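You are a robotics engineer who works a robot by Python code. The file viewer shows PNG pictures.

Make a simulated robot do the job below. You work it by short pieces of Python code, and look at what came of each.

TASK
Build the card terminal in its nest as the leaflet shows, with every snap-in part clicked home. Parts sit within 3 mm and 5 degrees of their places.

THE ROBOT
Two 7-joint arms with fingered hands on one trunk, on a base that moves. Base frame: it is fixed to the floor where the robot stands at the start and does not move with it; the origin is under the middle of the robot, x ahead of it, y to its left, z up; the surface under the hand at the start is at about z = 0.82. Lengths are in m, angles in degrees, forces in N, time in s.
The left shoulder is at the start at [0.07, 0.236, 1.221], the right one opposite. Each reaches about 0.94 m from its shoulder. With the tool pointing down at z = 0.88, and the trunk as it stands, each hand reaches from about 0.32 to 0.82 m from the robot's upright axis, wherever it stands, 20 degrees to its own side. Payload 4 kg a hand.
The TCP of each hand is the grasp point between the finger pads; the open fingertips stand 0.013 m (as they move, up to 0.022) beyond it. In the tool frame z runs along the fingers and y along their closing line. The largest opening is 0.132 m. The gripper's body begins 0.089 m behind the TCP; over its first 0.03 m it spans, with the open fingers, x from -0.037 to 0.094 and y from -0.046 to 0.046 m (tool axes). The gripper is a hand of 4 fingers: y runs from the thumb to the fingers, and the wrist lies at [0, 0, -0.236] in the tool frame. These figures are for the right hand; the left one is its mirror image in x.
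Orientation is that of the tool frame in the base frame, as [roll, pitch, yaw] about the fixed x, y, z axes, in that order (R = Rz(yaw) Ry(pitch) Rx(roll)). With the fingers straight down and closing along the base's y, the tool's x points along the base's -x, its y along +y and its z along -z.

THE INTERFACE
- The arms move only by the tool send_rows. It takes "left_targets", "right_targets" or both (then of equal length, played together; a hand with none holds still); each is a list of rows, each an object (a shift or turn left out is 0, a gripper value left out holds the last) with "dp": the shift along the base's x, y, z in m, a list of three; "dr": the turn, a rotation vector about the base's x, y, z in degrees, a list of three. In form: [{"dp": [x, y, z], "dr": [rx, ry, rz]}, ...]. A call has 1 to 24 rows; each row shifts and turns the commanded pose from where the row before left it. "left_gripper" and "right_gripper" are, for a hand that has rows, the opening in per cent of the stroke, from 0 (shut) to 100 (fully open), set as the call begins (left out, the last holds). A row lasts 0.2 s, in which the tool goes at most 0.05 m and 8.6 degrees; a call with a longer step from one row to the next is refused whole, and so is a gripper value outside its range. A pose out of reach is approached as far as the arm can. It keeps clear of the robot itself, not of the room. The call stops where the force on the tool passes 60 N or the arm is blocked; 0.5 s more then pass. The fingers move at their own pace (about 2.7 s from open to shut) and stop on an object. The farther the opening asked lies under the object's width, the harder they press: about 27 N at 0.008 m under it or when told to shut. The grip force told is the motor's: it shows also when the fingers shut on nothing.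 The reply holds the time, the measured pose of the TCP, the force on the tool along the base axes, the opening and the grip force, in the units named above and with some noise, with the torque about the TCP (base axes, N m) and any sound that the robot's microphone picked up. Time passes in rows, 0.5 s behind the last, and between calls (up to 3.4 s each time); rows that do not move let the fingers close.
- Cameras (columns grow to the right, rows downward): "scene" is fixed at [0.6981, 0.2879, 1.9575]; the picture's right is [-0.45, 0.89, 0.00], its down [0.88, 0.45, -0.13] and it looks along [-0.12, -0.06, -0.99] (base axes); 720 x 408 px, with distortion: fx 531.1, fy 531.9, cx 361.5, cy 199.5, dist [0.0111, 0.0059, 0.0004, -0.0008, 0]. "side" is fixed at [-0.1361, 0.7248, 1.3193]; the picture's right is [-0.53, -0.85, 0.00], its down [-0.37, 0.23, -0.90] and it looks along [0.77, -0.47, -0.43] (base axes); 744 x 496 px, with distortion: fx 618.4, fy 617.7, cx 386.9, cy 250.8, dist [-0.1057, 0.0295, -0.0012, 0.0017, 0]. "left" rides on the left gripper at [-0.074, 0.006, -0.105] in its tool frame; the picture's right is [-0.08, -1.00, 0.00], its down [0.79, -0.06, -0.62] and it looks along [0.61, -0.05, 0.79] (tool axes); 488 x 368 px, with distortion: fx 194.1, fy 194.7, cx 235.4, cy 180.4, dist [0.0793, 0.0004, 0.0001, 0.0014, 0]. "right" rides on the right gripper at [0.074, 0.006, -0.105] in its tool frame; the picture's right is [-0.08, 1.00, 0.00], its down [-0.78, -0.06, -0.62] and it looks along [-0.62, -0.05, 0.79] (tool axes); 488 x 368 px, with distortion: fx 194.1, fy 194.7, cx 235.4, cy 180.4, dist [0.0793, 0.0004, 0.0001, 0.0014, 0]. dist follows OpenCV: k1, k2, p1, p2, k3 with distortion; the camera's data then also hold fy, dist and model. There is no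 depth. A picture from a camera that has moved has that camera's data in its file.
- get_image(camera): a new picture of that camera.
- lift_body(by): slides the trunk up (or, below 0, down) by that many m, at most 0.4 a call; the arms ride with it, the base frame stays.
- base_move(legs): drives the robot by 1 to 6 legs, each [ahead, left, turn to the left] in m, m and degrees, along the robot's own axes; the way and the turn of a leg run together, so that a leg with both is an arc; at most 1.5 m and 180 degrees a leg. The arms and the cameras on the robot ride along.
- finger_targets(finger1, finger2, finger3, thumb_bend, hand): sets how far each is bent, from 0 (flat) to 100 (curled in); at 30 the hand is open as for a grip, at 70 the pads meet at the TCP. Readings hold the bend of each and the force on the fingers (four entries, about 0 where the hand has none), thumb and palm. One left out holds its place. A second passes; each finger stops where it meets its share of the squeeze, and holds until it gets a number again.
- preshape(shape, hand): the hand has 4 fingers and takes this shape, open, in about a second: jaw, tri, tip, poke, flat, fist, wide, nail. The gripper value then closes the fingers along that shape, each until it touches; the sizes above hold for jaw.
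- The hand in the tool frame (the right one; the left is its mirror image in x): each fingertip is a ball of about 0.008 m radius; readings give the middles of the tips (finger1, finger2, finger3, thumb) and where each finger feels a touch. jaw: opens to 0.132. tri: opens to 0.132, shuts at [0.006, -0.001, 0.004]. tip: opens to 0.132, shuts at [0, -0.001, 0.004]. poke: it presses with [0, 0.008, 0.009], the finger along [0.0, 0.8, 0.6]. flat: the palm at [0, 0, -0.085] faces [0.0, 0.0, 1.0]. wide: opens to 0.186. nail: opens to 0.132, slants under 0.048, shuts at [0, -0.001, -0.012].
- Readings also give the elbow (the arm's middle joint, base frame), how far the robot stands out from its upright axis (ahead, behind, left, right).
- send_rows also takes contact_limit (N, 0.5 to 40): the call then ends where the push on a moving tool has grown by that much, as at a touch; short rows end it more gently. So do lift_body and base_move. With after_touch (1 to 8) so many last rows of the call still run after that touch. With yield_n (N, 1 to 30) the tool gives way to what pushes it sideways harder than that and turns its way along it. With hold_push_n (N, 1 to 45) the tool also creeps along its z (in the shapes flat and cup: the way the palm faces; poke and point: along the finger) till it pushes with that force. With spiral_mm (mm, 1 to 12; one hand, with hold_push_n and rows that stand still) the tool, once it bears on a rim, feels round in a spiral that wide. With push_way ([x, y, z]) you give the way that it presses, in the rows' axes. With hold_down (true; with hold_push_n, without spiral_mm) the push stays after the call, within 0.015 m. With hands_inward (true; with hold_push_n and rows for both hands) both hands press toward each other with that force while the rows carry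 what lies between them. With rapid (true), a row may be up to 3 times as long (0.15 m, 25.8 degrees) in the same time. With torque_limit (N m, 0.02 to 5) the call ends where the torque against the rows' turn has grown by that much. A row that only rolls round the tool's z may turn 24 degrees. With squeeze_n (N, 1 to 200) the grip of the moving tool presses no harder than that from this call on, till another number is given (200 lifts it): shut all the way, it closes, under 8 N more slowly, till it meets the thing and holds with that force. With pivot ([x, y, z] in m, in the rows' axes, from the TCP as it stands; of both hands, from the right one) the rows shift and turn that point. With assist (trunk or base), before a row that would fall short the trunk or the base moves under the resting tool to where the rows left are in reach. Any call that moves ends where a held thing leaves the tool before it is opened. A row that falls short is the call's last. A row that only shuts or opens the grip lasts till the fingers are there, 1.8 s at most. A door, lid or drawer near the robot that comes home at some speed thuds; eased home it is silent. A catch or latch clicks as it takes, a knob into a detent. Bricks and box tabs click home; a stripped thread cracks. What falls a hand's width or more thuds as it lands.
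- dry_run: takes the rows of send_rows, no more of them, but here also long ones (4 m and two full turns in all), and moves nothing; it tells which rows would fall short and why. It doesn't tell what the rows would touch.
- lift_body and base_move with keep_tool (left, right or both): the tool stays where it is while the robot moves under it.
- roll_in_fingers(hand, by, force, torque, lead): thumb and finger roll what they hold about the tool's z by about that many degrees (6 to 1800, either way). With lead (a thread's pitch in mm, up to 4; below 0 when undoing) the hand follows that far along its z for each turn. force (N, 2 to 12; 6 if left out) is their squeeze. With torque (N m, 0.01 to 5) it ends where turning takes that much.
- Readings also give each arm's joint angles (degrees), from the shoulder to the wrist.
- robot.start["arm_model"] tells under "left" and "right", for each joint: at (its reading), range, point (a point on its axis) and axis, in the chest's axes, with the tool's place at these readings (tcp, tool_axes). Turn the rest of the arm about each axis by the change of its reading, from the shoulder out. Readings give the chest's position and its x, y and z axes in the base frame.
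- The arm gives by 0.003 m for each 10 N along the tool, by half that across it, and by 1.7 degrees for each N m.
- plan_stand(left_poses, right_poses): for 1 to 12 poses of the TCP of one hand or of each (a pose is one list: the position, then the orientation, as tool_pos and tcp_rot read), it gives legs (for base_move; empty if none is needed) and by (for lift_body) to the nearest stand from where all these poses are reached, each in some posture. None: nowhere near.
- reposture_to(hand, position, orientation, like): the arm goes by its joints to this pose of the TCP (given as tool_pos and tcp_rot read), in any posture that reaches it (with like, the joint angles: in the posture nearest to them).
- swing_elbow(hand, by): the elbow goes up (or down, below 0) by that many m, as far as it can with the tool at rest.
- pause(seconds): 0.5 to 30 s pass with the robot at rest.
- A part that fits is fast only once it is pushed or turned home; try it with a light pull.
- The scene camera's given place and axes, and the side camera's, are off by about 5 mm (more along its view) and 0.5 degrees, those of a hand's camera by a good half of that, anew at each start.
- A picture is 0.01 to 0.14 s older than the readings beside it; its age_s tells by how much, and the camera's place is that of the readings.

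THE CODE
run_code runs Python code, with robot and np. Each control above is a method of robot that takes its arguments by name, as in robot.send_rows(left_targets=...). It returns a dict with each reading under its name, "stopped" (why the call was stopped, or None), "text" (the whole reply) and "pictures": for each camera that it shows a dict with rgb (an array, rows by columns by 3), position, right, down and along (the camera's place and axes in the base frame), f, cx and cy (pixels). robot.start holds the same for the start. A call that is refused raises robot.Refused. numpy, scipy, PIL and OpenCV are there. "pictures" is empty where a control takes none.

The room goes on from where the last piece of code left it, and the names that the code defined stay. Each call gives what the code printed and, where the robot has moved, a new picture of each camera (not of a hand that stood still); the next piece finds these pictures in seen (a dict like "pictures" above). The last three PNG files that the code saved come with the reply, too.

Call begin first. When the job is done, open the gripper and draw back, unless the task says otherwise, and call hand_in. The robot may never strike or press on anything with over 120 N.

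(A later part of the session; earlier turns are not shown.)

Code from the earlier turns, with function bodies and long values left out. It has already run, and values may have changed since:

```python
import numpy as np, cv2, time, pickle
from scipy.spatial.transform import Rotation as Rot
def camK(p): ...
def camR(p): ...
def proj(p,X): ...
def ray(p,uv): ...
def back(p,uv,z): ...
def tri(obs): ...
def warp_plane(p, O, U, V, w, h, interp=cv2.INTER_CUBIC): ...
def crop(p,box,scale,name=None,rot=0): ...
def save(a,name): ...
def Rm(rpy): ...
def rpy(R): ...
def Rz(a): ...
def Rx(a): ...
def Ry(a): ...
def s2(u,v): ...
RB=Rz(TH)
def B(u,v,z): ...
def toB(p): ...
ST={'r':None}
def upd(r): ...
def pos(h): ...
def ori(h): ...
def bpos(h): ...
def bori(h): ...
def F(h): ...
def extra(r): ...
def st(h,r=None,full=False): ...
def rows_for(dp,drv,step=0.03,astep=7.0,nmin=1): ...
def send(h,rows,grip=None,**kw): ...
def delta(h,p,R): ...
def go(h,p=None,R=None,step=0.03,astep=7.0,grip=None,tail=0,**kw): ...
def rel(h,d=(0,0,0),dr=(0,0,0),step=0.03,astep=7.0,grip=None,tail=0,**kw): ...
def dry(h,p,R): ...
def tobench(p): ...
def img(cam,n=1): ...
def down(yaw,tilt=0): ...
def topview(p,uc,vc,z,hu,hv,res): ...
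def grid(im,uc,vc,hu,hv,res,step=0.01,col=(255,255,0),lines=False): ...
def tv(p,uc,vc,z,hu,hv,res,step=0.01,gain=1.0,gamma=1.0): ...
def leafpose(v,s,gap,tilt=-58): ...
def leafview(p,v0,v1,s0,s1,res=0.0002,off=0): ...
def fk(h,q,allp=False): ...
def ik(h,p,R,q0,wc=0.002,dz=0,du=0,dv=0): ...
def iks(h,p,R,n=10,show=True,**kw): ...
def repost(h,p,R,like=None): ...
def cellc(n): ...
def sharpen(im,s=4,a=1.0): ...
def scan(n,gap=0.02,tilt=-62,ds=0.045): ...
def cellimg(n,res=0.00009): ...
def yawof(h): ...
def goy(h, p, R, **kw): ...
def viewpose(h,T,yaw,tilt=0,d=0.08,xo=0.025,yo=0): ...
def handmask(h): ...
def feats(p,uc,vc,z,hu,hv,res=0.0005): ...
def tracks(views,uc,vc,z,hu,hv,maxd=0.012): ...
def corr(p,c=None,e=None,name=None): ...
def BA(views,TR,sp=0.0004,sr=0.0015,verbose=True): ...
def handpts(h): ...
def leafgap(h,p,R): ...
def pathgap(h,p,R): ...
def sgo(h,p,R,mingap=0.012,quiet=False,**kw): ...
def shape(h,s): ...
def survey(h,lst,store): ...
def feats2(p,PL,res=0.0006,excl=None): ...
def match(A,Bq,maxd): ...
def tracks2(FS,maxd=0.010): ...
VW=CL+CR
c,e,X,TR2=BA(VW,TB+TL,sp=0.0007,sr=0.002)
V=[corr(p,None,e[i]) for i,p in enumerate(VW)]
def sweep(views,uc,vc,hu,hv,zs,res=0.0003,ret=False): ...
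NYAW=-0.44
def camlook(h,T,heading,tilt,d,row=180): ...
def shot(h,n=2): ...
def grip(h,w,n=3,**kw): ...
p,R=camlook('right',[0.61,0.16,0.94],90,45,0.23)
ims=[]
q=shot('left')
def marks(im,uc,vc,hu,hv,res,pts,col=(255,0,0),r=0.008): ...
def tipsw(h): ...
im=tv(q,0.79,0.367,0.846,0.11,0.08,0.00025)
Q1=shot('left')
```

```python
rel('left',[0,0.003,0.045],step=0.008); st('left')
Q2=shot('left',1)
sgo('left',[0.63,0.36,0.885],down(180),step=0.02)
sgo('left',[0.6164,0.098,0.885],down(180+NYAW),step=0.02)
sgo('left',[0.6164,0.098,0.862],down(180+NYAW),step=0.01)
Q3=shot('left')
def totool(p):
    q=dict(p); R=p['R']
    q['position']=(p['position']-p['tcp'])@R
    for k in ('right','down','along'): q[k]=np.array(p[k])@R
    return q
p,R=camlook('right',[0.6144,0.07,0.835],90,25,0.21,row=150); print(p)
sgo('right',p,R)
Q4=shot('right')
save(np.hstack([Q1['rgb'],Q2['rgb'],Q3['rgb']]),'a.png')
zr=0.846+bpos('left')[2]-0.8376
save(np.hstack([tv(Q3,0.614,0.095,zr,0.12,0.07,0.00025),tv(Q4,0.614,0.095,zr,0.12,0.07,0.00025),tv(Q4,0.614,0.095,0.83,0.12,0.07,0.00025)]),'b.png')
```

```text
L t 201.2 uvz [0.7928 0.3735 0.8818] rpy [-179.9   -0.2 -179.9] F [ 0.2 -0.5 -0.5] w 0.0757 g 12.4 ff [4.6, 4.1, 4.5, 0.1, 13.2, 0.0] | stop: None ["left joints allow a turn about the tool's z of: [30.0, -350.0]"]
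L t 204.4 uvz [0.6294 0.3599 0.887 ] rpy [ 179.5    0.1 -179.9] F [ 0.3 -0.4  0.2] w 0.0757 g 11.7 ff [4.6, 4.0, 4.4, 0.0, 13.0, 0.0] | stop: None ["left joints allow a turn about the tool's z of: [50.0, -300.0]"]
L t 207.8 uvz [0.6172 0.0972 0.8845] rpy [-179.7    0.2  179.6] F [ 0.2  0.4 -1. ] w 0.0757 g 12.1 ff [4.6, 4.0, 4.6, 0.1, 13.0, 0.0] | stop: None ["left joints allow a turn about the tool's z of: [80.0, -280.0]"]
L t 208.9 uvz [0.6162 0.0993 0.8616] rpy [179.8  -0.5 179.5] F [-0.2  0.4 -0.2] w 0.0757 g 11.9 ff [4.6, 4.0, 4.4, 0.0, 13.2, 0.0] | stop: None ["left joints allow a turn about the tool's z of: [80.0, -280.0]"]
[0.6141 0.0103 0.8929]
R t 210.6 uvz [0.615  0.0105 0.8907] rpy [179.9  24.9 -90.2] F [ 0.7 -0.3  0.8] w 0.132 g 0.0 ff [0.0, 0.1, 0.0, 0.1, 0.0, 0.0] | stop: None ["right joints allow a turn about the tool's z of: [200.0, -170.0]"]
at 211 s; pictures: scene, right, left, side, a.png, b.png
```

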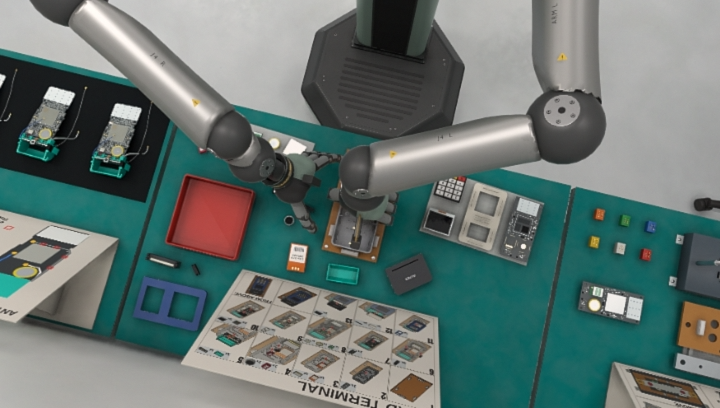

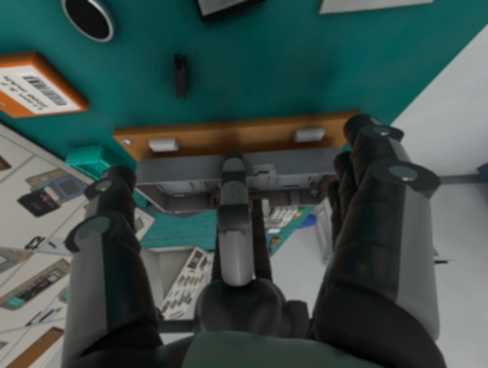

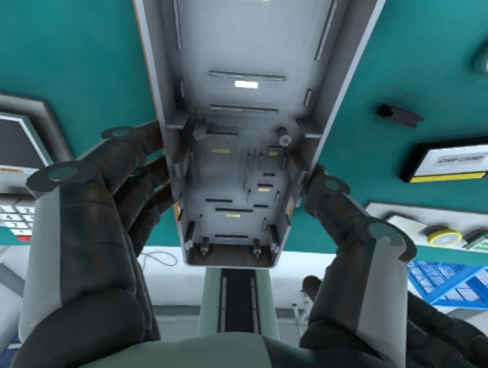

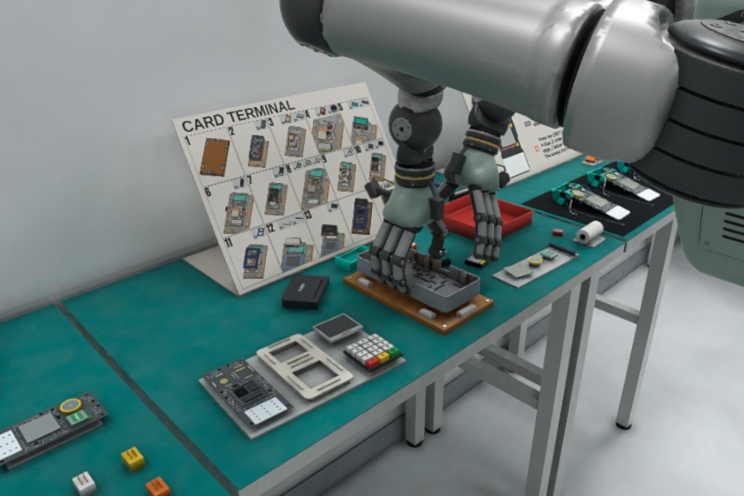

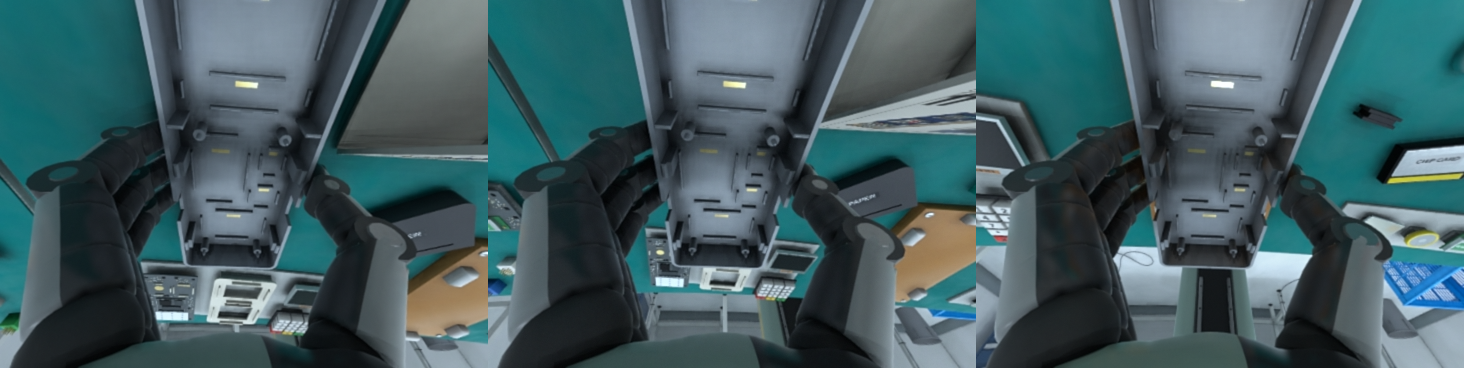

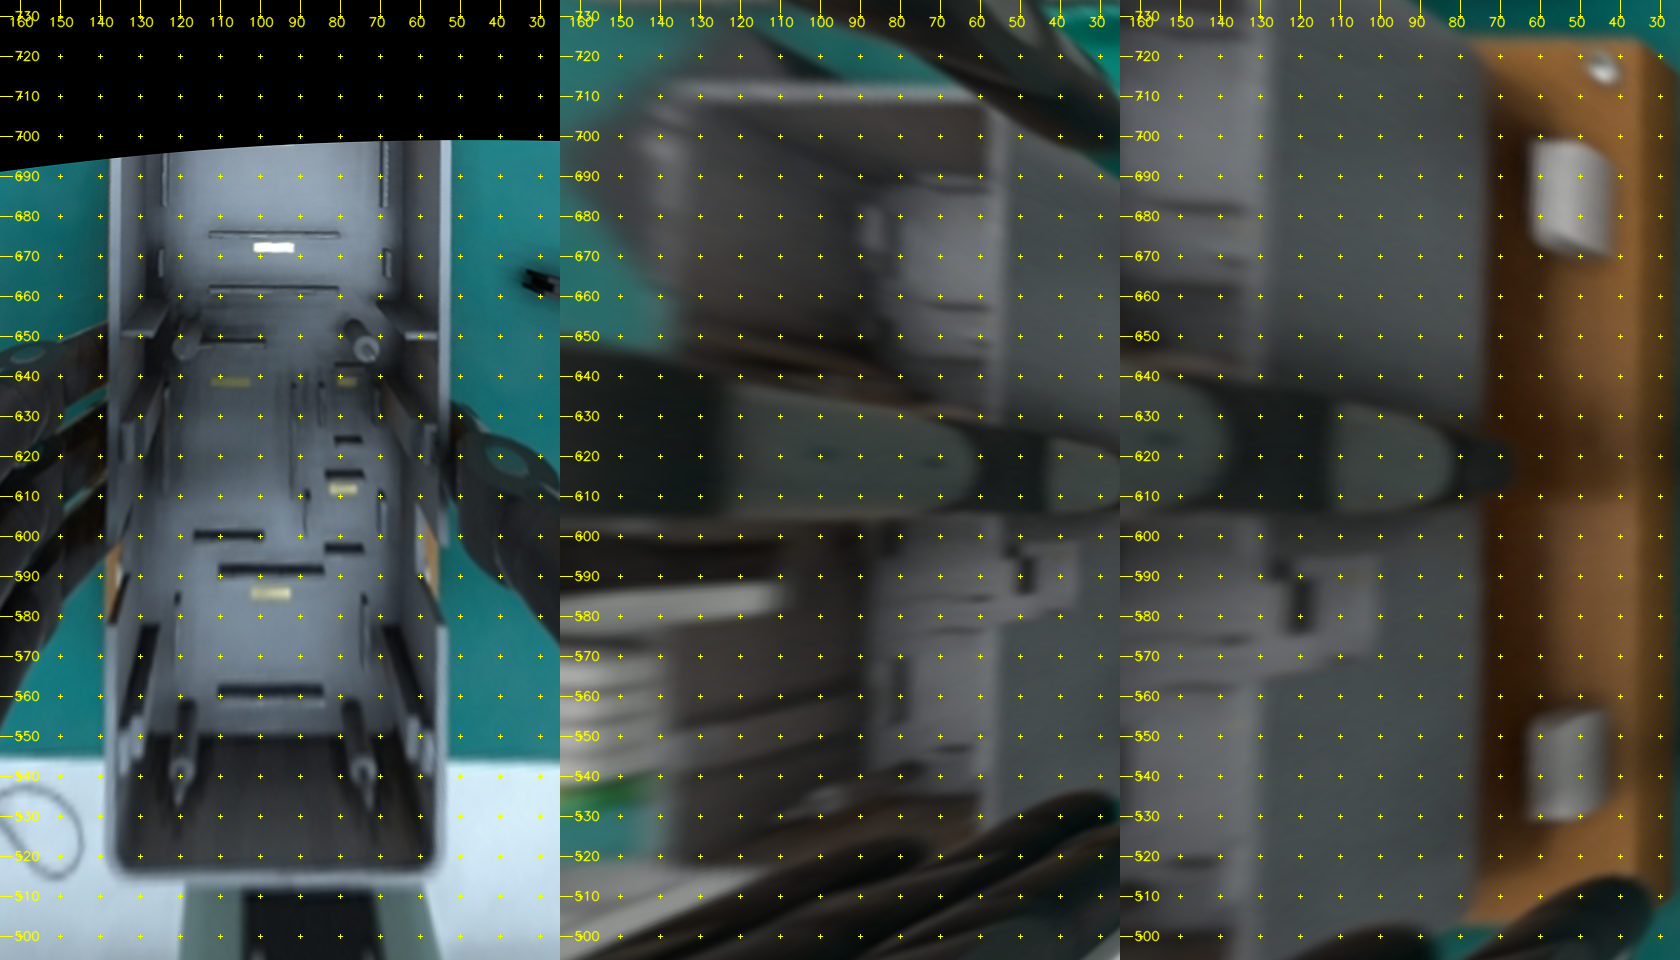

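```python
rel('left',[-0.0004,-0.0008,0],tail=1); st('left')
rel('left',[0,0,-0.018],step=0.002,contact_limit=4); st('left',full=True)
r=upd(robot.pause(seconds=0.6)); st('left',full=True)
```

```text
L t 211.2 uvz [0.6161 0.0973 0.8631] rpy [179.9  -0.5 179.5] F [ 0.1 -0.2 -0.7] w 0.0757 g 12.4 ff [4.6, 4.0, 4.4, 0.1, 13.1, 0.0] | stop: None ["left joints allow a turn about the tool's z of: [80.0, -280.0]"]
L t 213.4 uvz [0.6169 0.0975 0.8493] rpy [179.9  -0.6 179.5] F [ 1.  -0.6 -0.1] w 0.0752 g 11.9 ff [4.4, 4.1, 4.6, 0.1, 13.4, 0.0] | stop: stopped in row 8 (left hand): the force on the tool changed by as much as was asked; the commanded pose now lies on the row's line, as far along as the tool got ["left joints allow a turn about the tool's z of: [80.0, -280.0]", "stopped in row 8 (left hand): the force on the tool changed by as much as was asked; the commanded pose now lies on the row's line, as far along as the tool got"]
   joints [100.7, 13.4, -116.2, 92.2, -66.0, 9.8, -101.9] elbow [0.502 0.337 1.275] tips [[-0.0235, 0.045, 0.0051], [0.0001, 0.0446, 0.0049], [0.0232, 0.0453, 0.0047], [0.0, -0.0516, 0.0035]] bend [48.0, 48.0, 48.0, 46.0] T [-0.04, 0.05, 0.05]
L t 214.0 uvz [0.6169 0.0975 0.8493] rpy [179.9  -0.6 179.5] F [ 1.  -0.7 -0.1] w 0.0752 g 12.0 ff [4.4, 4.0, 4.6, 0.0, 13.5, 0.1] | stop: None []
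   joints [100.7, 13.4, -116.2, 92.2, -66.0, 9.8, -101.9] elbow [0.502 0.337 1.275] tips [[-0.0235, 0.045, 0.0051], [0.0001, 0.0446, 0.0049], [0.0232, 0.0453, 0.0047], [0.0, -0.0516, 0.0035]] bend [48.0, 48.0, 48.0, 46.0] T [-0.03, 0.05, 0.03]
at 214 s; pictures: scene, left, side
```

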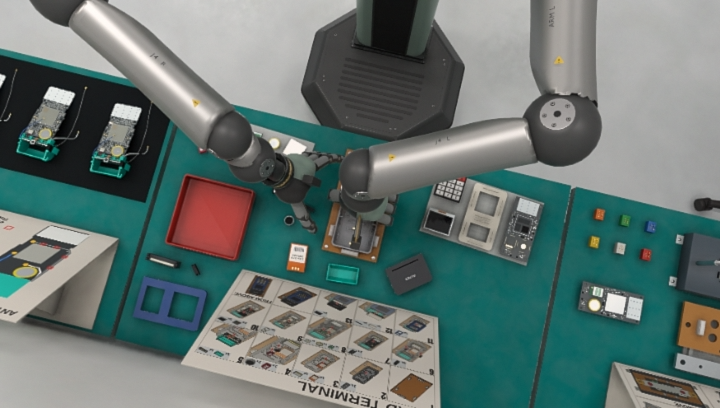

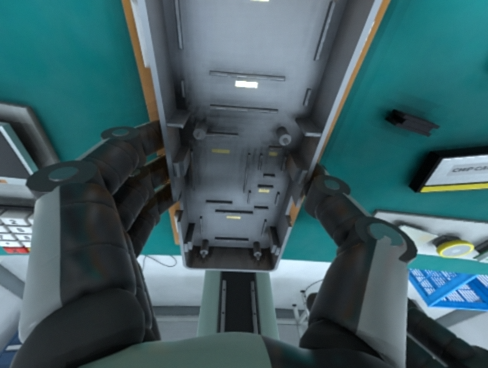

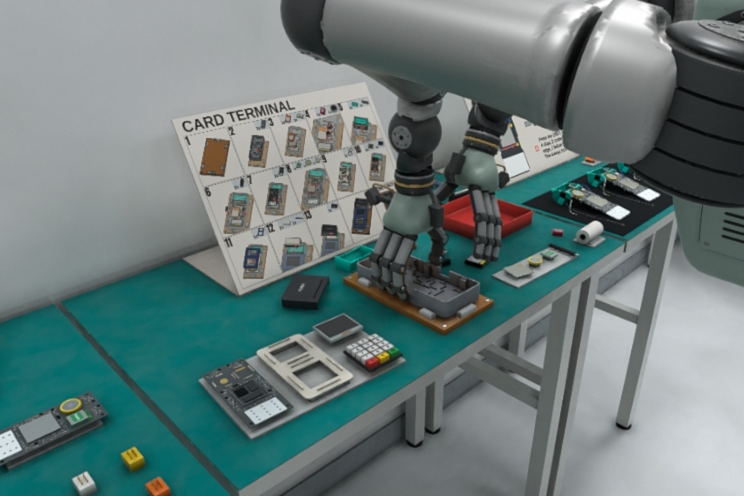

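```python
def extra(r):
    keys=('time','left_','right_','trunk travel','robot x','stands out','chest','left joints allow','right joints allow','stopped in row')
    return [l for l in r['text'].split('\n') if not l.startswith(keys)]
def st(h,r=None,full=False):
    r=r or ST['r']
    print(h[0].upper(),'t',r['time'],'uvz',np.round(toB(r[h+'_tool_pos'])*1000,1),'rpy',np.round(rpy(RB.T@Rm(r[h+'_tcp_rot'])),1),'F',np.round(toB(r[h+'_wrist_force']),1),'w',r[h+'_grip_width'],'g',r[h+'_gripper_force'],('STOP: '+r['stopped'][:95]) if r['stopped'] else '',extra(r) or '')
    if full: print('   q',r[h+'_joint angles'],'ff',r[h+'_finger forces'],'tips',(np.array(r[h+'_fingertips'])*1000).round(1).tolist(),'T',r[h+'_wrist_torque'])
Z0=[{'dp':[0,0,0]}]
send('left',Z0*6,hold_push_n=6); st('left',full=True)
grip('left',0.100,n=4); st('left')
rel('left',[0,0,0.06],step=0.015); st('left')
Q5=shot('left'); Q6=shot('right')
save(np.hstack([tv(Q5,0.614,0.095,0.856,0.12,0.07,0.00025),tv(Q6,0.614,0.095,0.856,0.12,0.07,0.00025)]),'b.png')
```

```text
L t 215.3 uvz [616.   97.5 847.3] rpy [-179.9   -0.2  179.7] F [-0.4 -0.3  6.4] w 0.0753 g 11.8  
   q [100.2, 13.3, -116.4, 92.0, -65.6, 9.3, -102.0] ff [4.8, 4.2, 4.7, 0.0, 13.3, 0.0] tips [[-23.5, 45.0, 5.1], [0.1, 44.6, 4.9], [23.2, 45.3, 4.7], [0.0, -51.6, 3.5]] T [0.01, 0.0, -0.02]
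L t 221.5 uvz [615.7  97.8 847.4] rpy [180.   -0.5 179.6] F [-0.1  0.   0.5] w 0.0957 g 0.1  
L t 222.7 uvz [616.4  97.6 905.5] rpy [180.   -0.4 179.6] F [0.  0.5 0.3] w 0.0957 g 0.2
at 223 s; pictures: scene, left, side, b.png
```

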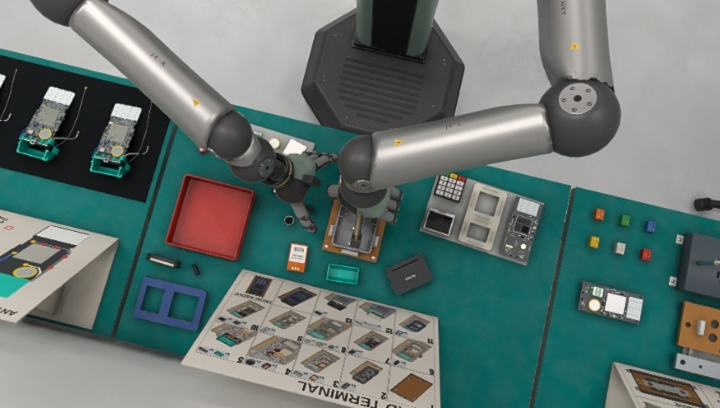

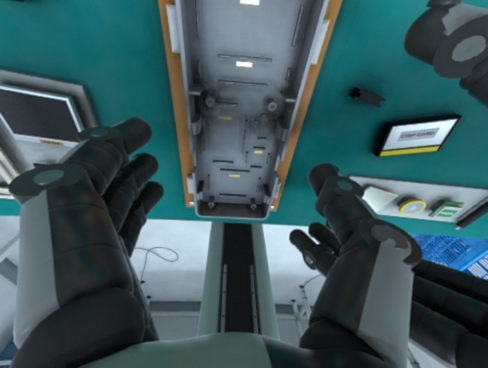

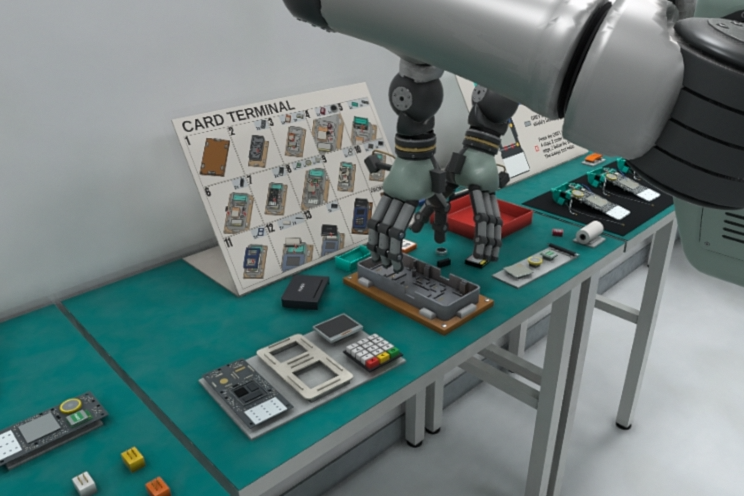

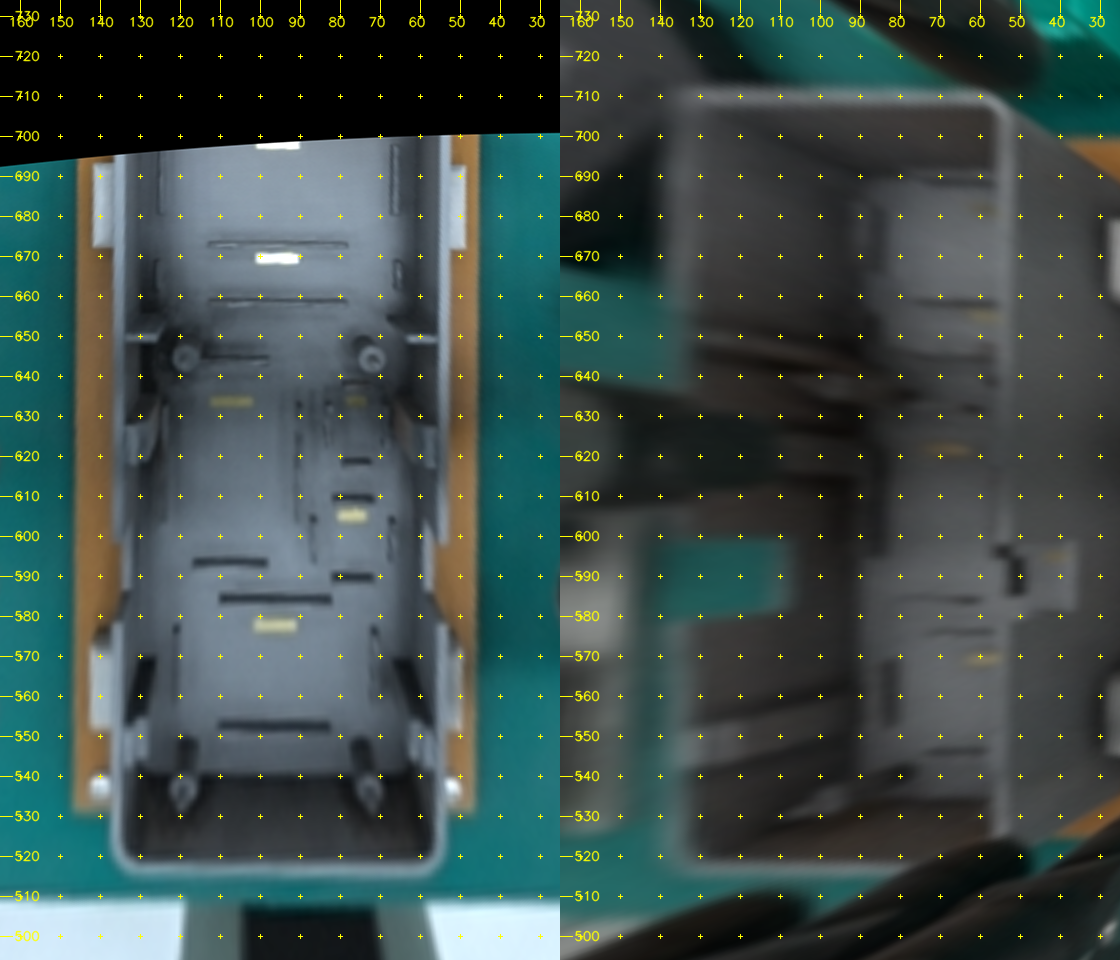

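```python
lib6=r'''
from scipy.ndimage import map_coordinates, gaussian_filter
def fingermask(p,extra_r=0.003):
    m=np.full(p['rgb'].shape[:2],255,np.uint8); m[:2]=0; m[-2:]=0; m[:,:2]=0; m[:,-2:]=0
    if 'tips' not in p: return m
    m[325:]=0
    for i,t in enumerate(p['tips']):
        s=1 if i<3 else -1; ty=abs(t[1])
        k=np.clip((ty-0.03)/0.045,0,1.7)
        ch=[t,t+[0,s*(0.015-0.006*k),-0.016],np.array([t[0],s*(0.035+0.5*ty),-0.048]),np.array([t[0],s*0.032,-0.10])]
        rr=[0.008,0.010,0.012,0.013]
        for j in range(3):
            for a in np.linspace(0,1,8):
                P=ch[j]+(ch[j+1]-ch[j])*a; r=rr[j]+(rr[j+1]-rr[j])*a+extra_r
                W=p['tcp']+p['R']@P; d=(W-p['position'])@np.array(p['along'])
                if d<0.015: continue
                uv=proj(p,W); dn=np.linalg.norm(W-p['position'])
                cv2.circle(m,(int(uv[0]),int(uv[1])),int(p['f']*r/d*(dn/d)**0.5),0,-1)
    return m
def seg(A,Bp,pol,step=0.002,inw=None):
    """points along A->B with a side vector (to the left of the way, in plan, unless given); pol: colour weights whose value rises toward the side vector, or None"""
    A=np.array(A,float);Bp=np.array(Bp,float); n=max(2,int(np.linalg.norm(Bp-A)/step)+1)
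    t=(Bp-A)/np.linalg.norm(Bp-A); s=np.cross([0,0,1],t) if inw is None else np.array(inw,float)
    return [(A+(Bp-A)*a,t,s,pol) for a in np.linspace(0,1,n)]
def rect(la,lb,z,pol,trim=0.002,ca=0,cb=0,step=0.002,sides='nrfl'):
    a,b=la/2,lb/2; o=[]
    if 'n' in sides: o+=seg([ca-a,cb+b-trim,z],[ca-a,cb-b+trim,z],pol,step)
    if 'r' in sides: o+=seg([ca-a+trim,cb-b,z],[ca+a-trim,cb-b,z],pol,step)
    if 'f' in sides: o+=seg([ca+a,cb-b+trim,z],[ca+a,cb+b-trim,z],pol,step)
    if 'l' in sides: o+=seg([ca+a-trim,cb+b,z],[ca-a+trim,cb+b,z],pol,step)
    return o
def circ(r,z,pol,n=32,ca=0,cb=0):
    return [(np.array([ca+r*np.cos(a),cb+r*np.sin(a),z]),np.array([-np.sin(a),np.cos(a),0]),np.array([-np.cos(a),-np.sin(a),0]),pol) for a in np.linspace(0,2*np.pi,n,endpoint=False)]
GR=np.array([1,1,1.])/3
def pack(M):
    return (np.array([m[0] for m in M]),np.array([m[1] for m in M]),np.array([m[2] for m in M]),np.array([np.zeros(3) if m[3] is None else m[3] for m in M],float))
def findedges(p,P,T,Sd,W,rng=3.0,minc=3.0,mask=None):
    if mask is None: mask=p['fm'] if 'fm' in p else p.setdefault('fm',fingermask(p))
    uv=proj(p,P); t=proj(p,P+T*1e-4)-uv; t/=np.linalg.norm(t,axis=1,keepdims=True)+1e-12
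    n=np.c_[-t[:,1],t[:,0]]; sd=proj(p,P+Sd*1e-4)-uv; n*=np.sign((n*sd).sum(1))[:,None]
    H,Wd=mask.shape
    ok=np.isfinite(uv).all(1)&np.isfinite(n).all(1); uv=np.nan_to_num(uv); n=np.nan_to_num(n); t=np.nan_to_num(t)
    D=P-p['position']; ok&=(D@np.array(p['along']))/np.linalg.norm(D,axis=1)>0.45
    ok&=(uv[:,0]>3)&(uv[:,0]<Wd-4)&(uv[:,1]>3)&(uv[:,1]<H-4)
    ok&=mask[np.clip(uv[:,1].astype(int),0,H-1),np.clip(uv[:,0].astype(int),0,Wd-1)]>0
    if 'sm' not in p: p['sm']=[gaussian_filter(p['rgb'][...,c].astype(float),0.4) for c in range(3)]
    s=np.arange(-rng-0.5,rng+0.51,0.25)
    prof=0
    for k in (-0.8,0,0.8):
        Q=uv[:,None]+n[:,None]*s[None,:,None]+k*t[:,None]
        prof=prof+np.stack([map_coordinates(c,[Q[...,1],Q[...,0]],order=3,mode='nearest') for c in p['sm']],-1)/3
    g=prof[:,4:]-prof[:,:-4]; ss=s[2:-2]
    hasw=np.abs(W).sum(1)>0
    G=np.where(hasw[:,None],(g*W[:,None]).sum(2),np.linalg.norm(g,axis=2)/1.7)
    Gw=G*np.exp(-0.5*(ss/(rng*1.2))**2)
    pk=np.zeros_like(G,bool); pk[:,1:-1]=(G[:,1:-1]>=G[:,:-2])&(G[:,1:-1]>=G[:,2:])
    i=np.where(pk,Gw,-1e9).argmax(1); ar=np.arange(len(i)); ok&=pk[ar,i]&(G[ar,i]>minc); i=np.clip(i,1,len(ss)-2)
    a,b,c=G[ar,i-1],G[ar,i],G[ar,i+1]; d=ss[i]+0.25*np.clip(0.5*(a-c)/(a-2*b+c-1e-9),-1,1)
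    return ok,uv+n*d[:,None],n,np.clip(b/15,0.2,1)
def fitgen(fun,x0,sig,rngs=(4,2.5,1.5),spx=0.35,verbose=True,minc=3.0):
    """fun(x)-> list of (view,P,T,S,W)"""
    x=np.array(x0,float); x0=x.copy(); sig=np.array(sig,float)
    for rng in rngs:
        E=[findedges(*o,rng=rng,minc=minc) for o in fun(x)]
        def res(xx): return np.concatenate([(((proj(o[0],o[1][e[0]])-e[1][e[0]])*e[2][e[0]]).sum(1)) for o,e in zip(fun(xx),E)])
        w0=np.concatenate([e[3][e[0]] for e in E])
        for it in range(6):
            r=res(x); J=np.stack([(res(x+np.eye(len(x))[k]*sig[k]*1e-2)-r)/1e-2 for k in range(len(x))],1)
            c=max(0.5,rng/3*0.8**it); w=w0/(1+(r/c)**2)**2/spx**2/4
            Hs=J.T@(J*w[:,None])+np.eye(len(x)); x=x-sig*np.linalg.solve(Hs,J.T@(w*r)+(x-x0)/sig)
    r=res(x); sd=sig*np.sqrt(np.diag(np.linalg.inv(Hs)))
    if verbose: print('  fit n',len(r),'inl %.2f'%np.mean(np.abs(r)<0.6),'med %.2f'%np.median(np.abs(r)))
    return x,sd
def place(M,o,R):
    P,T,Sd,W=M; return o+P@R.T,T@R.T,Sd@R.T,W
def draw(p,Ps,scale=3,box=None,col=(255,0,0),gamma=1.0):
    box=box or (0,0,p['rgb'].shape[1],p['rgb'].shape[0])
    im=cv2.resize(p['rgb'][box[1]:box[3],box[0]:box[2]],None,fx=scale,fy=scale,interpolation=cv2.INTER_CUBIC)
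    if gamma!=1: im=(255*(im/255.)**gamma).astype(np.uint8)
    cols=[col,(255,255,0),(0,255,255),(255,0,255)]
    for k,P in enumerate(Ps if isinstance(Ps,list) else [Ps]):
        for uv in proj(p,P):
            if np.isfinite(uv).all() and np.abs(uv).max()<2000: cv2.circle(im,(int(((uv[0]-box[0]+0.5)*scale-0.5)*8),int(((uv[1]-box[1]+0.5)*scale-0.5)*8)),8,cols[k%4],-1,cv2.LINE_AA,3)
    return im
def shift(p,e):
    q=corr({k:v for k,v in p.items()},np.zeros(6),e)
    if 'tcp' in p: q['tcp']=p['tcp']+e[:3]; q['R']=Rot.from_rotvec(e[3:]).as_matrix()@p['R']
    return q
def loc(p,M,rngs=(3,2,1.5),verbose=True,sp=0.0007,sr=0.002):
    findedges(p,*M)
    e,sd=fitgen(lambda e:[(shift(p,e),)+tuple(M)],np.zeros(6),[sp]*3+[sr]*3,rngs,verbose=verbose)
    if verbose: print('  loc mm',(e[:3]*1000).round(2),'deg',np.degrees(e[3:]).round(2),'sd',(sd[:3]*1000).round(2))
    return shift(p,e)
'''
open('lib6.py','w').write(lib6); exec(lib6)
sgo('right',[0.58,-0.16,0.97],down(270),astep=8)
upd(robot.finger_targets(finger1=0,finger2=0,finger3=0,thumb_bend=0,hand='left'))
SV=[]
for T,yaw,tilt,d in [([0.58,0.095,0.835],180,5,0.06),([0.66,0.095,0.835],180,5,0.06),([0.65,0.095,0.835],-90,10,0.055),([0.57,0.095,0.835],-90,10,0.055),([0.56,0.095,0.835],0,10,0.055),([0.65,0.095,0.835],0,10,0.055)]:
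    p,R=viewpose('left',T,yaw,tilt,d,xo=0.04)
    sgo('left',p,R,astep=8); SV.append(shot('left',3))
save(np.vstack([np.hstack([c['rgb'] for c in SV[i:i+3]]) for i in (0,3) ]),'a.png')
```

```text
R t 224.9 uvz [ 579.5 -159.9  970.1] rpy [179.8   0.2 -89.9] F [ 0.5  0.1 -0.8] w 0.132 g 0.0  
L t 227.5 uvz [534.8  95.5 891.4] rpy [180.    5.2 179.7] F [-0.2 -0.6  0.3] w 0.173 g 0.0  
L t 228.8 uvz [613.7  95.  891.1] rpy [ 179.9    5.1 -179.9] F [ 0.4  0.1 -0.1] w 0.1841 g 0.0  
L t 232.4 uvz [650.1  46.6 881.7] rpy [-179.7    9.9  -90. ] F [-0.3 -0.2 -0.1] w 0.1859 g 0.1  
L t 233.6 uvz [570.7  46.9 881.6] rpy [179.9  10.3 -90.1] F [-0.2 -0.1 -0.3] w 0.1859 g 0.2  
L t 236.6 uvz [609.4  93.8 884.2] rpy [179.8   9.7   0.2] F [-0.  -1.  -0.8] w 0.1859 g 0.1  
L t 237.7 uvz [698.5  93.3 879.9] rpy [-179.6   10.     0.2] F [-0.1 -0.9 -0.1] w 0.1859 g 0.1
at 238 s; pictures: scene, right, left, side, a.png
```

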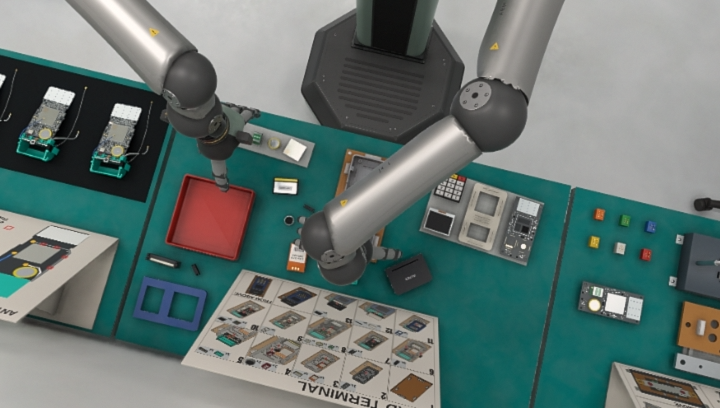

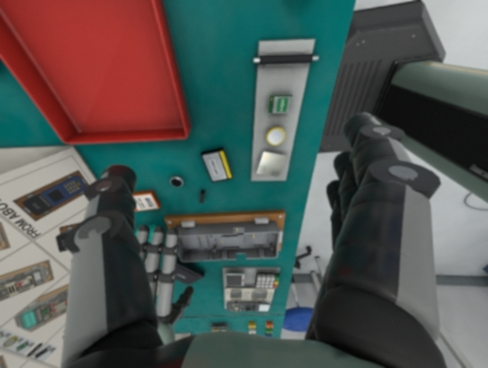

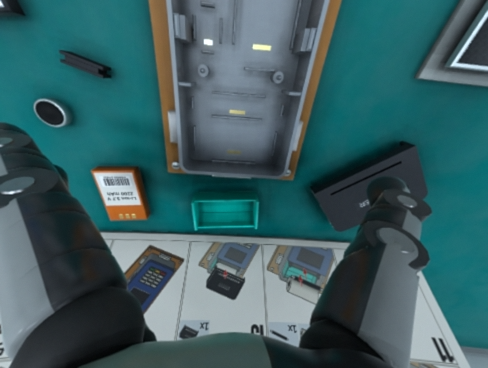

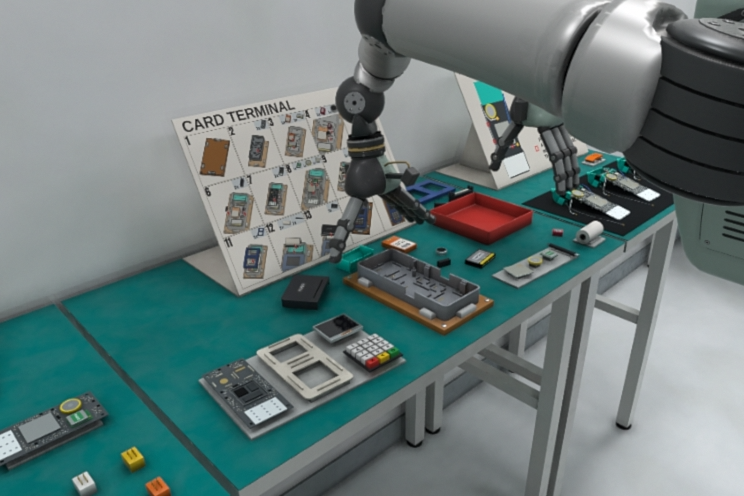

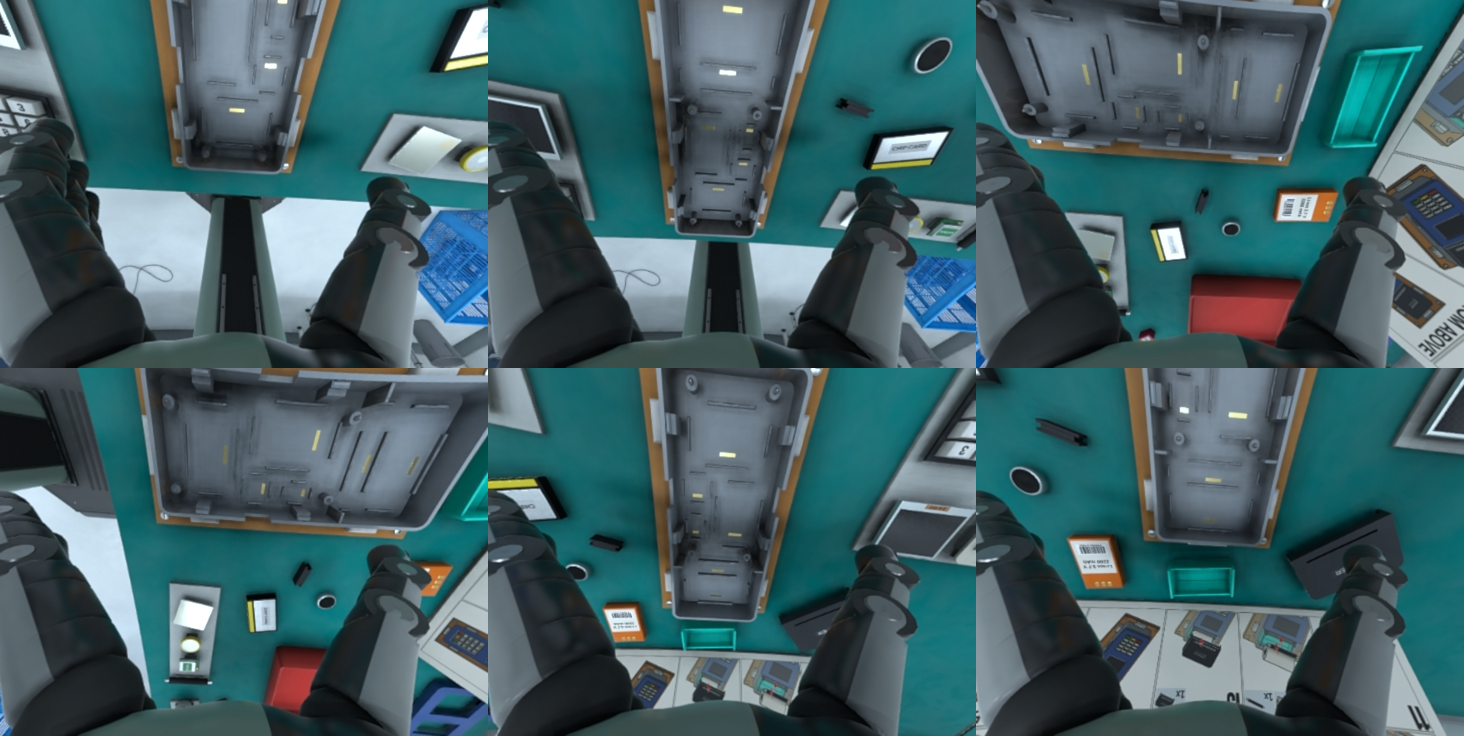

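```python
for i,p in enumerate(V):
    p['tcp']=VW[i]['tcp']+e[i,:3]; p['R']=Rot.from_rotvec(e[i,3:]).as_matrix()@VW[i]['R']
BRN=np.array([0.7,-0.35,-0.35])
def sel(M,m): return tuple(a[m] for a in M)
def plateM(x,p=None,occl=False):
    M=place(pack(rect(0.222,0.118,0,BRN,trim=0.003,step=0.003)),np.zeros(3),np.eye(3))
    P=M[0]*np.array([x[4]/0.222,x[5]/0.118,1]); M=place((P,)+M[1:],np.array([x[0],x[1],x[2]]),Rz(x[3]))
    return M
ids=[15,16,17,19,20,23,24,25,26,32,33,35,36]
x0=np.array([0.6144,0.0948,0.83,-0.44,0.222,0.118])
ms=[]
for i in ids:
    M=plateM(x0); ms.append((((V[i]['position']-M[0])*M[2]).sum(1)>0.003))
xp,sd=fitgen(lambda x:[(V[i],)+sel(plateM(x),m) for i,m in zip(ids,ms)],x0,[0.002,0.002,0.002,1,0.002,0.002])
print(xp,sd)
def rimM(la=0.196,lb=0.084,t=0.0025):
    o=[]
    for l1,l2,pol in ((la,lb,GR),(la-2*t,lb-2*t,-GR)):
        o+=rect(l1,l2,0,pol,trim=0.010,sides='nf')
        b=l2/2
        for a0,a1 in ((-0.088,-0.078),(-0.060,-0.038),(-0.011,0.002),(0.016,0.032),(0.040,0.088)):
            o+=seg([a0,-b,0],[a1,-b,0],pol)+seg([a1,b,0],[a0,b,0],pol)
    return pack(o)
RM=rimM()
def hidden(p,P,z1=0.857):
    o=p['position']; h=np.zeros(len(P),bool)
    for z in np.linspace(0.8305,z1,14):
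        Q=P+(o-P)*((z-P[:,2])/(o[2]-P[:,2]))[:,None]
        L=(Q-np.array([0.6144,0.0948,0]))@Rz(-0.44); h|=(np.abs(L[:,0])<0.1)&(np.abs(L[:,1])<0.044)
        if z<0.840: h|=((np.abs(L[:,0])<0.111)&(np.abs(L[:,1])<0.021))|((np.abs(np.abs(L[:,0])-0.07)<0.015)&(np.abs(L[:,1])<0.055))
    return h
PM=plateM(xp)
def platevis(p,z1=0.857): return sel(PM,(((p['position']-PM[0])*PM[2]).sum(1)>0.003)&~hidden(p,PM[0],z1))
def cat(*Ms): return tuple(np.concatenate([M[i] for M in Ms]) for i in range(4))
PV=[platevis(p) for p in SV]
for p in SV: findedges(p,*PM)
def fun(x):
    M=place((RM[0]*np.array([x[4]/0.196,x[5]/0.084,1]),)+RM[1:],x[:3],Rz(x[3]))
    return [(shift(p,x[6+6*i:12+6*i]),)+cat(M,PV[i]) for i,p in enumerate(SV)]
xs,sd=fitgen(fun,np.r_[0.6144,0.0948,0.856,-0.44,0.196,0.084,np.zeros(36)],[0.002,0.002,0.002,1,0.001,0.001]+([0.0007]*3+[0.002]*3)*6,rngs=(3,2,1.5))
print(xs[:6],sd[:6]*1000); print(xs[6:].reshape(-1,6)*1000)
o=fun(xs); SV2=[a[0] for a in o]
save(np.hstack([draw(o[i][0],o[i][1],3,(100,0,380,260)) for i in (1,4)]),'a.png')
```

```text
fit n 1275 inl 0.95 med 0.15
[ 0.6147  0.0949  0.8302 -0.3968  0.2221  0.1183] [0.     0.     0.0001 0.0211 0.0001 0.0001]
  fit n 1934 inl 0.99 med 0.11
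[ 0.6142  0.0951  0.8566 -0.3657  0.1958  0.0839] [ 0.1402  0.0441  0.3509 32.0835  0.495   0.2096]
[[ 0.1959  0.71   -0.1512  0.009  -0.4494 -0.2083]
 [-0.0067 -0.8272 -0.675  -0.431  -0.6738  0.0901]
 [-0.2458  0.4686  0.9203  0.5312  0.2971 -1.2182]
 [ 0.9575  0.9738  0.0964  0.089  -0.2817  1.035 ]
 [ 0.5839 -0.402   0.7243  0.2853  0.2112  0.3823]
 [ 0.5605 -1.4245  0.053  -0.1737  0.7207  0.2766]]
at 238 s; pictures: a.png
```

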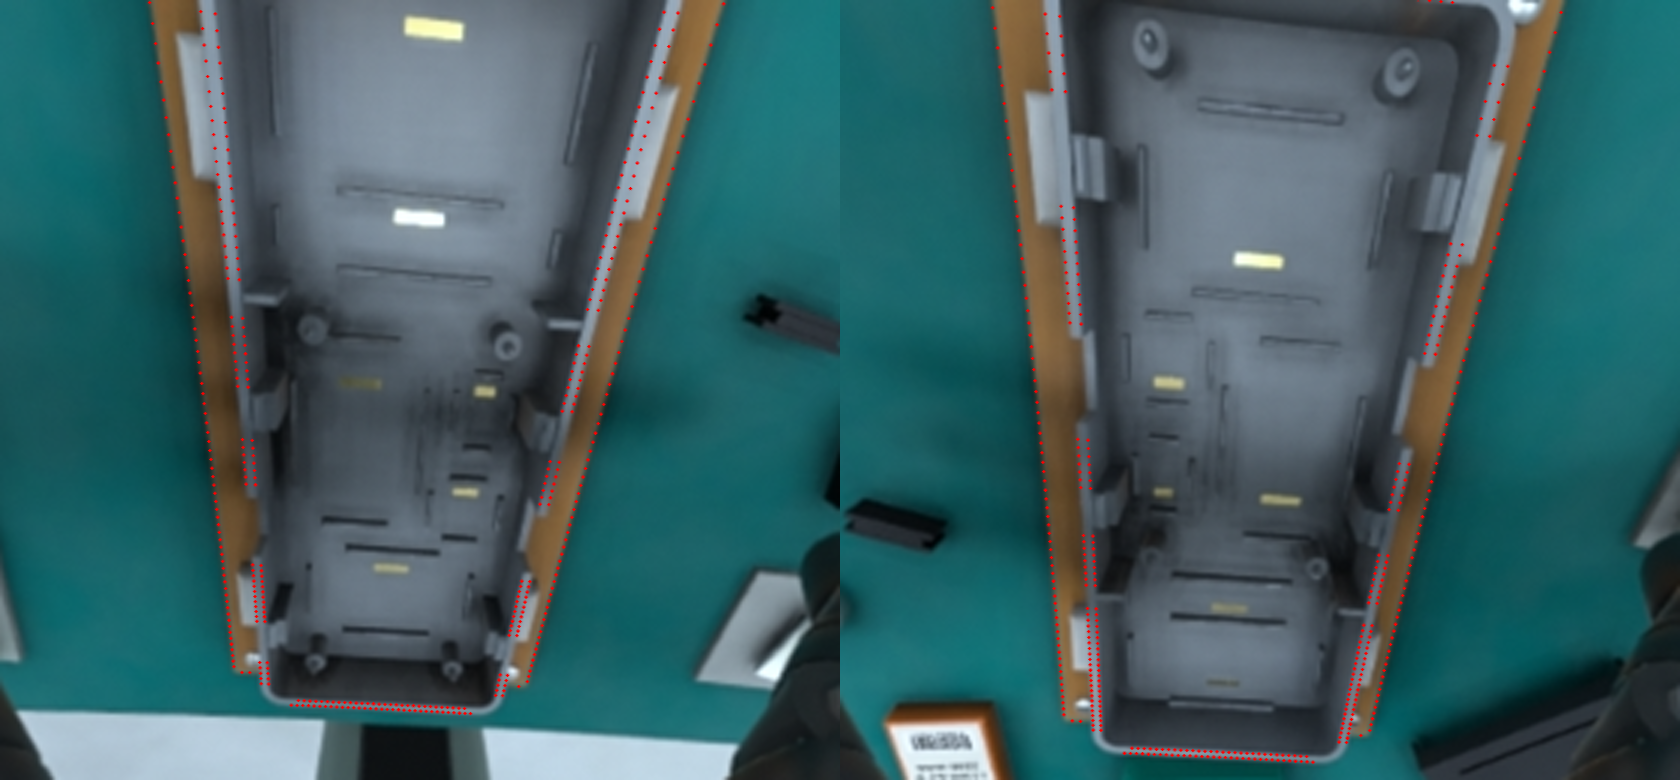

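```python
SH=np.array([0.6142,0.0951,0.0]); SYAW=-0.37; ZR=0.8564
def S(a,b,z): return SH+Rz(SYAW)@np.array([a,b,0])+np.array([0,0,z])
def toS(P): return (np.array(P)-SH)@Rz(SYAW)
def inS(p):
    q=dict(p); q['position']=toS(p['position'])
    for k in ('right','down','along'): q[k]=np.array(p[k])@Rz(SYAW)
    return q
def refM(p,z1=0.857): return cat(place(RM,S(0,0,ZR),Rz(SYAW)),platevis(p,z1))
SS=[inS(p) for p in SV2]
ZS=np.arange(0.826,0.862,0.0002)
print('pad',sweep([SS[i] for i in (0,2,3,4)],-0.053,0,0.004,0.009,ZS,0.0002),sweep([SS[i] for i in (1,2,3,5)],0.053,0,0.003,0.009,ZS,0.0002))
print('post',sweep([SS[i] for i in (1,2,5)],0.027,-0.024,0.004,0.004,ZS,0.00015),sweep([SS[i] for i in (0,3,4)],-0.087,-0.024,0.004,0.004,ZS,0.00015))
def stretch(im,lo=1,hi=99):
    g=im[im.sum(2)>0]; a,b=np.percentile(g,[lo,hi]); return np.clip((im.astype(float)-a)/(b-a)*255,0,255).astype(np.uint8)
def tvs(p,uc,vc,z,hu,hv,res,step=0.005,lo=1,hi=99):
    return grid(stretch(topview(p,uc,vc,z,hu,hv,res),lo,hi),uc,vc,hu,hv,res,step,col=(255,60,60))
save(np.hstack([tvs(SS[i],-0.035,0,0.8345,0.065,0.042,0.00013,0.01,3,97) for i in (0,3,4)]),'a.png')
save(np.hstack([tvs(SS[i],0.04,0,0.8345,0.06,0.042,0.00013,0.01,3,97) for i in (1,2,5)]),'b.png')
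```

```text
pad (0.8336, 0.91) (0.8324, 0.9)
post (0.8454, 0.68) (0.8464, 0.51)
at 238 s; pictures: a.png, b.png
```

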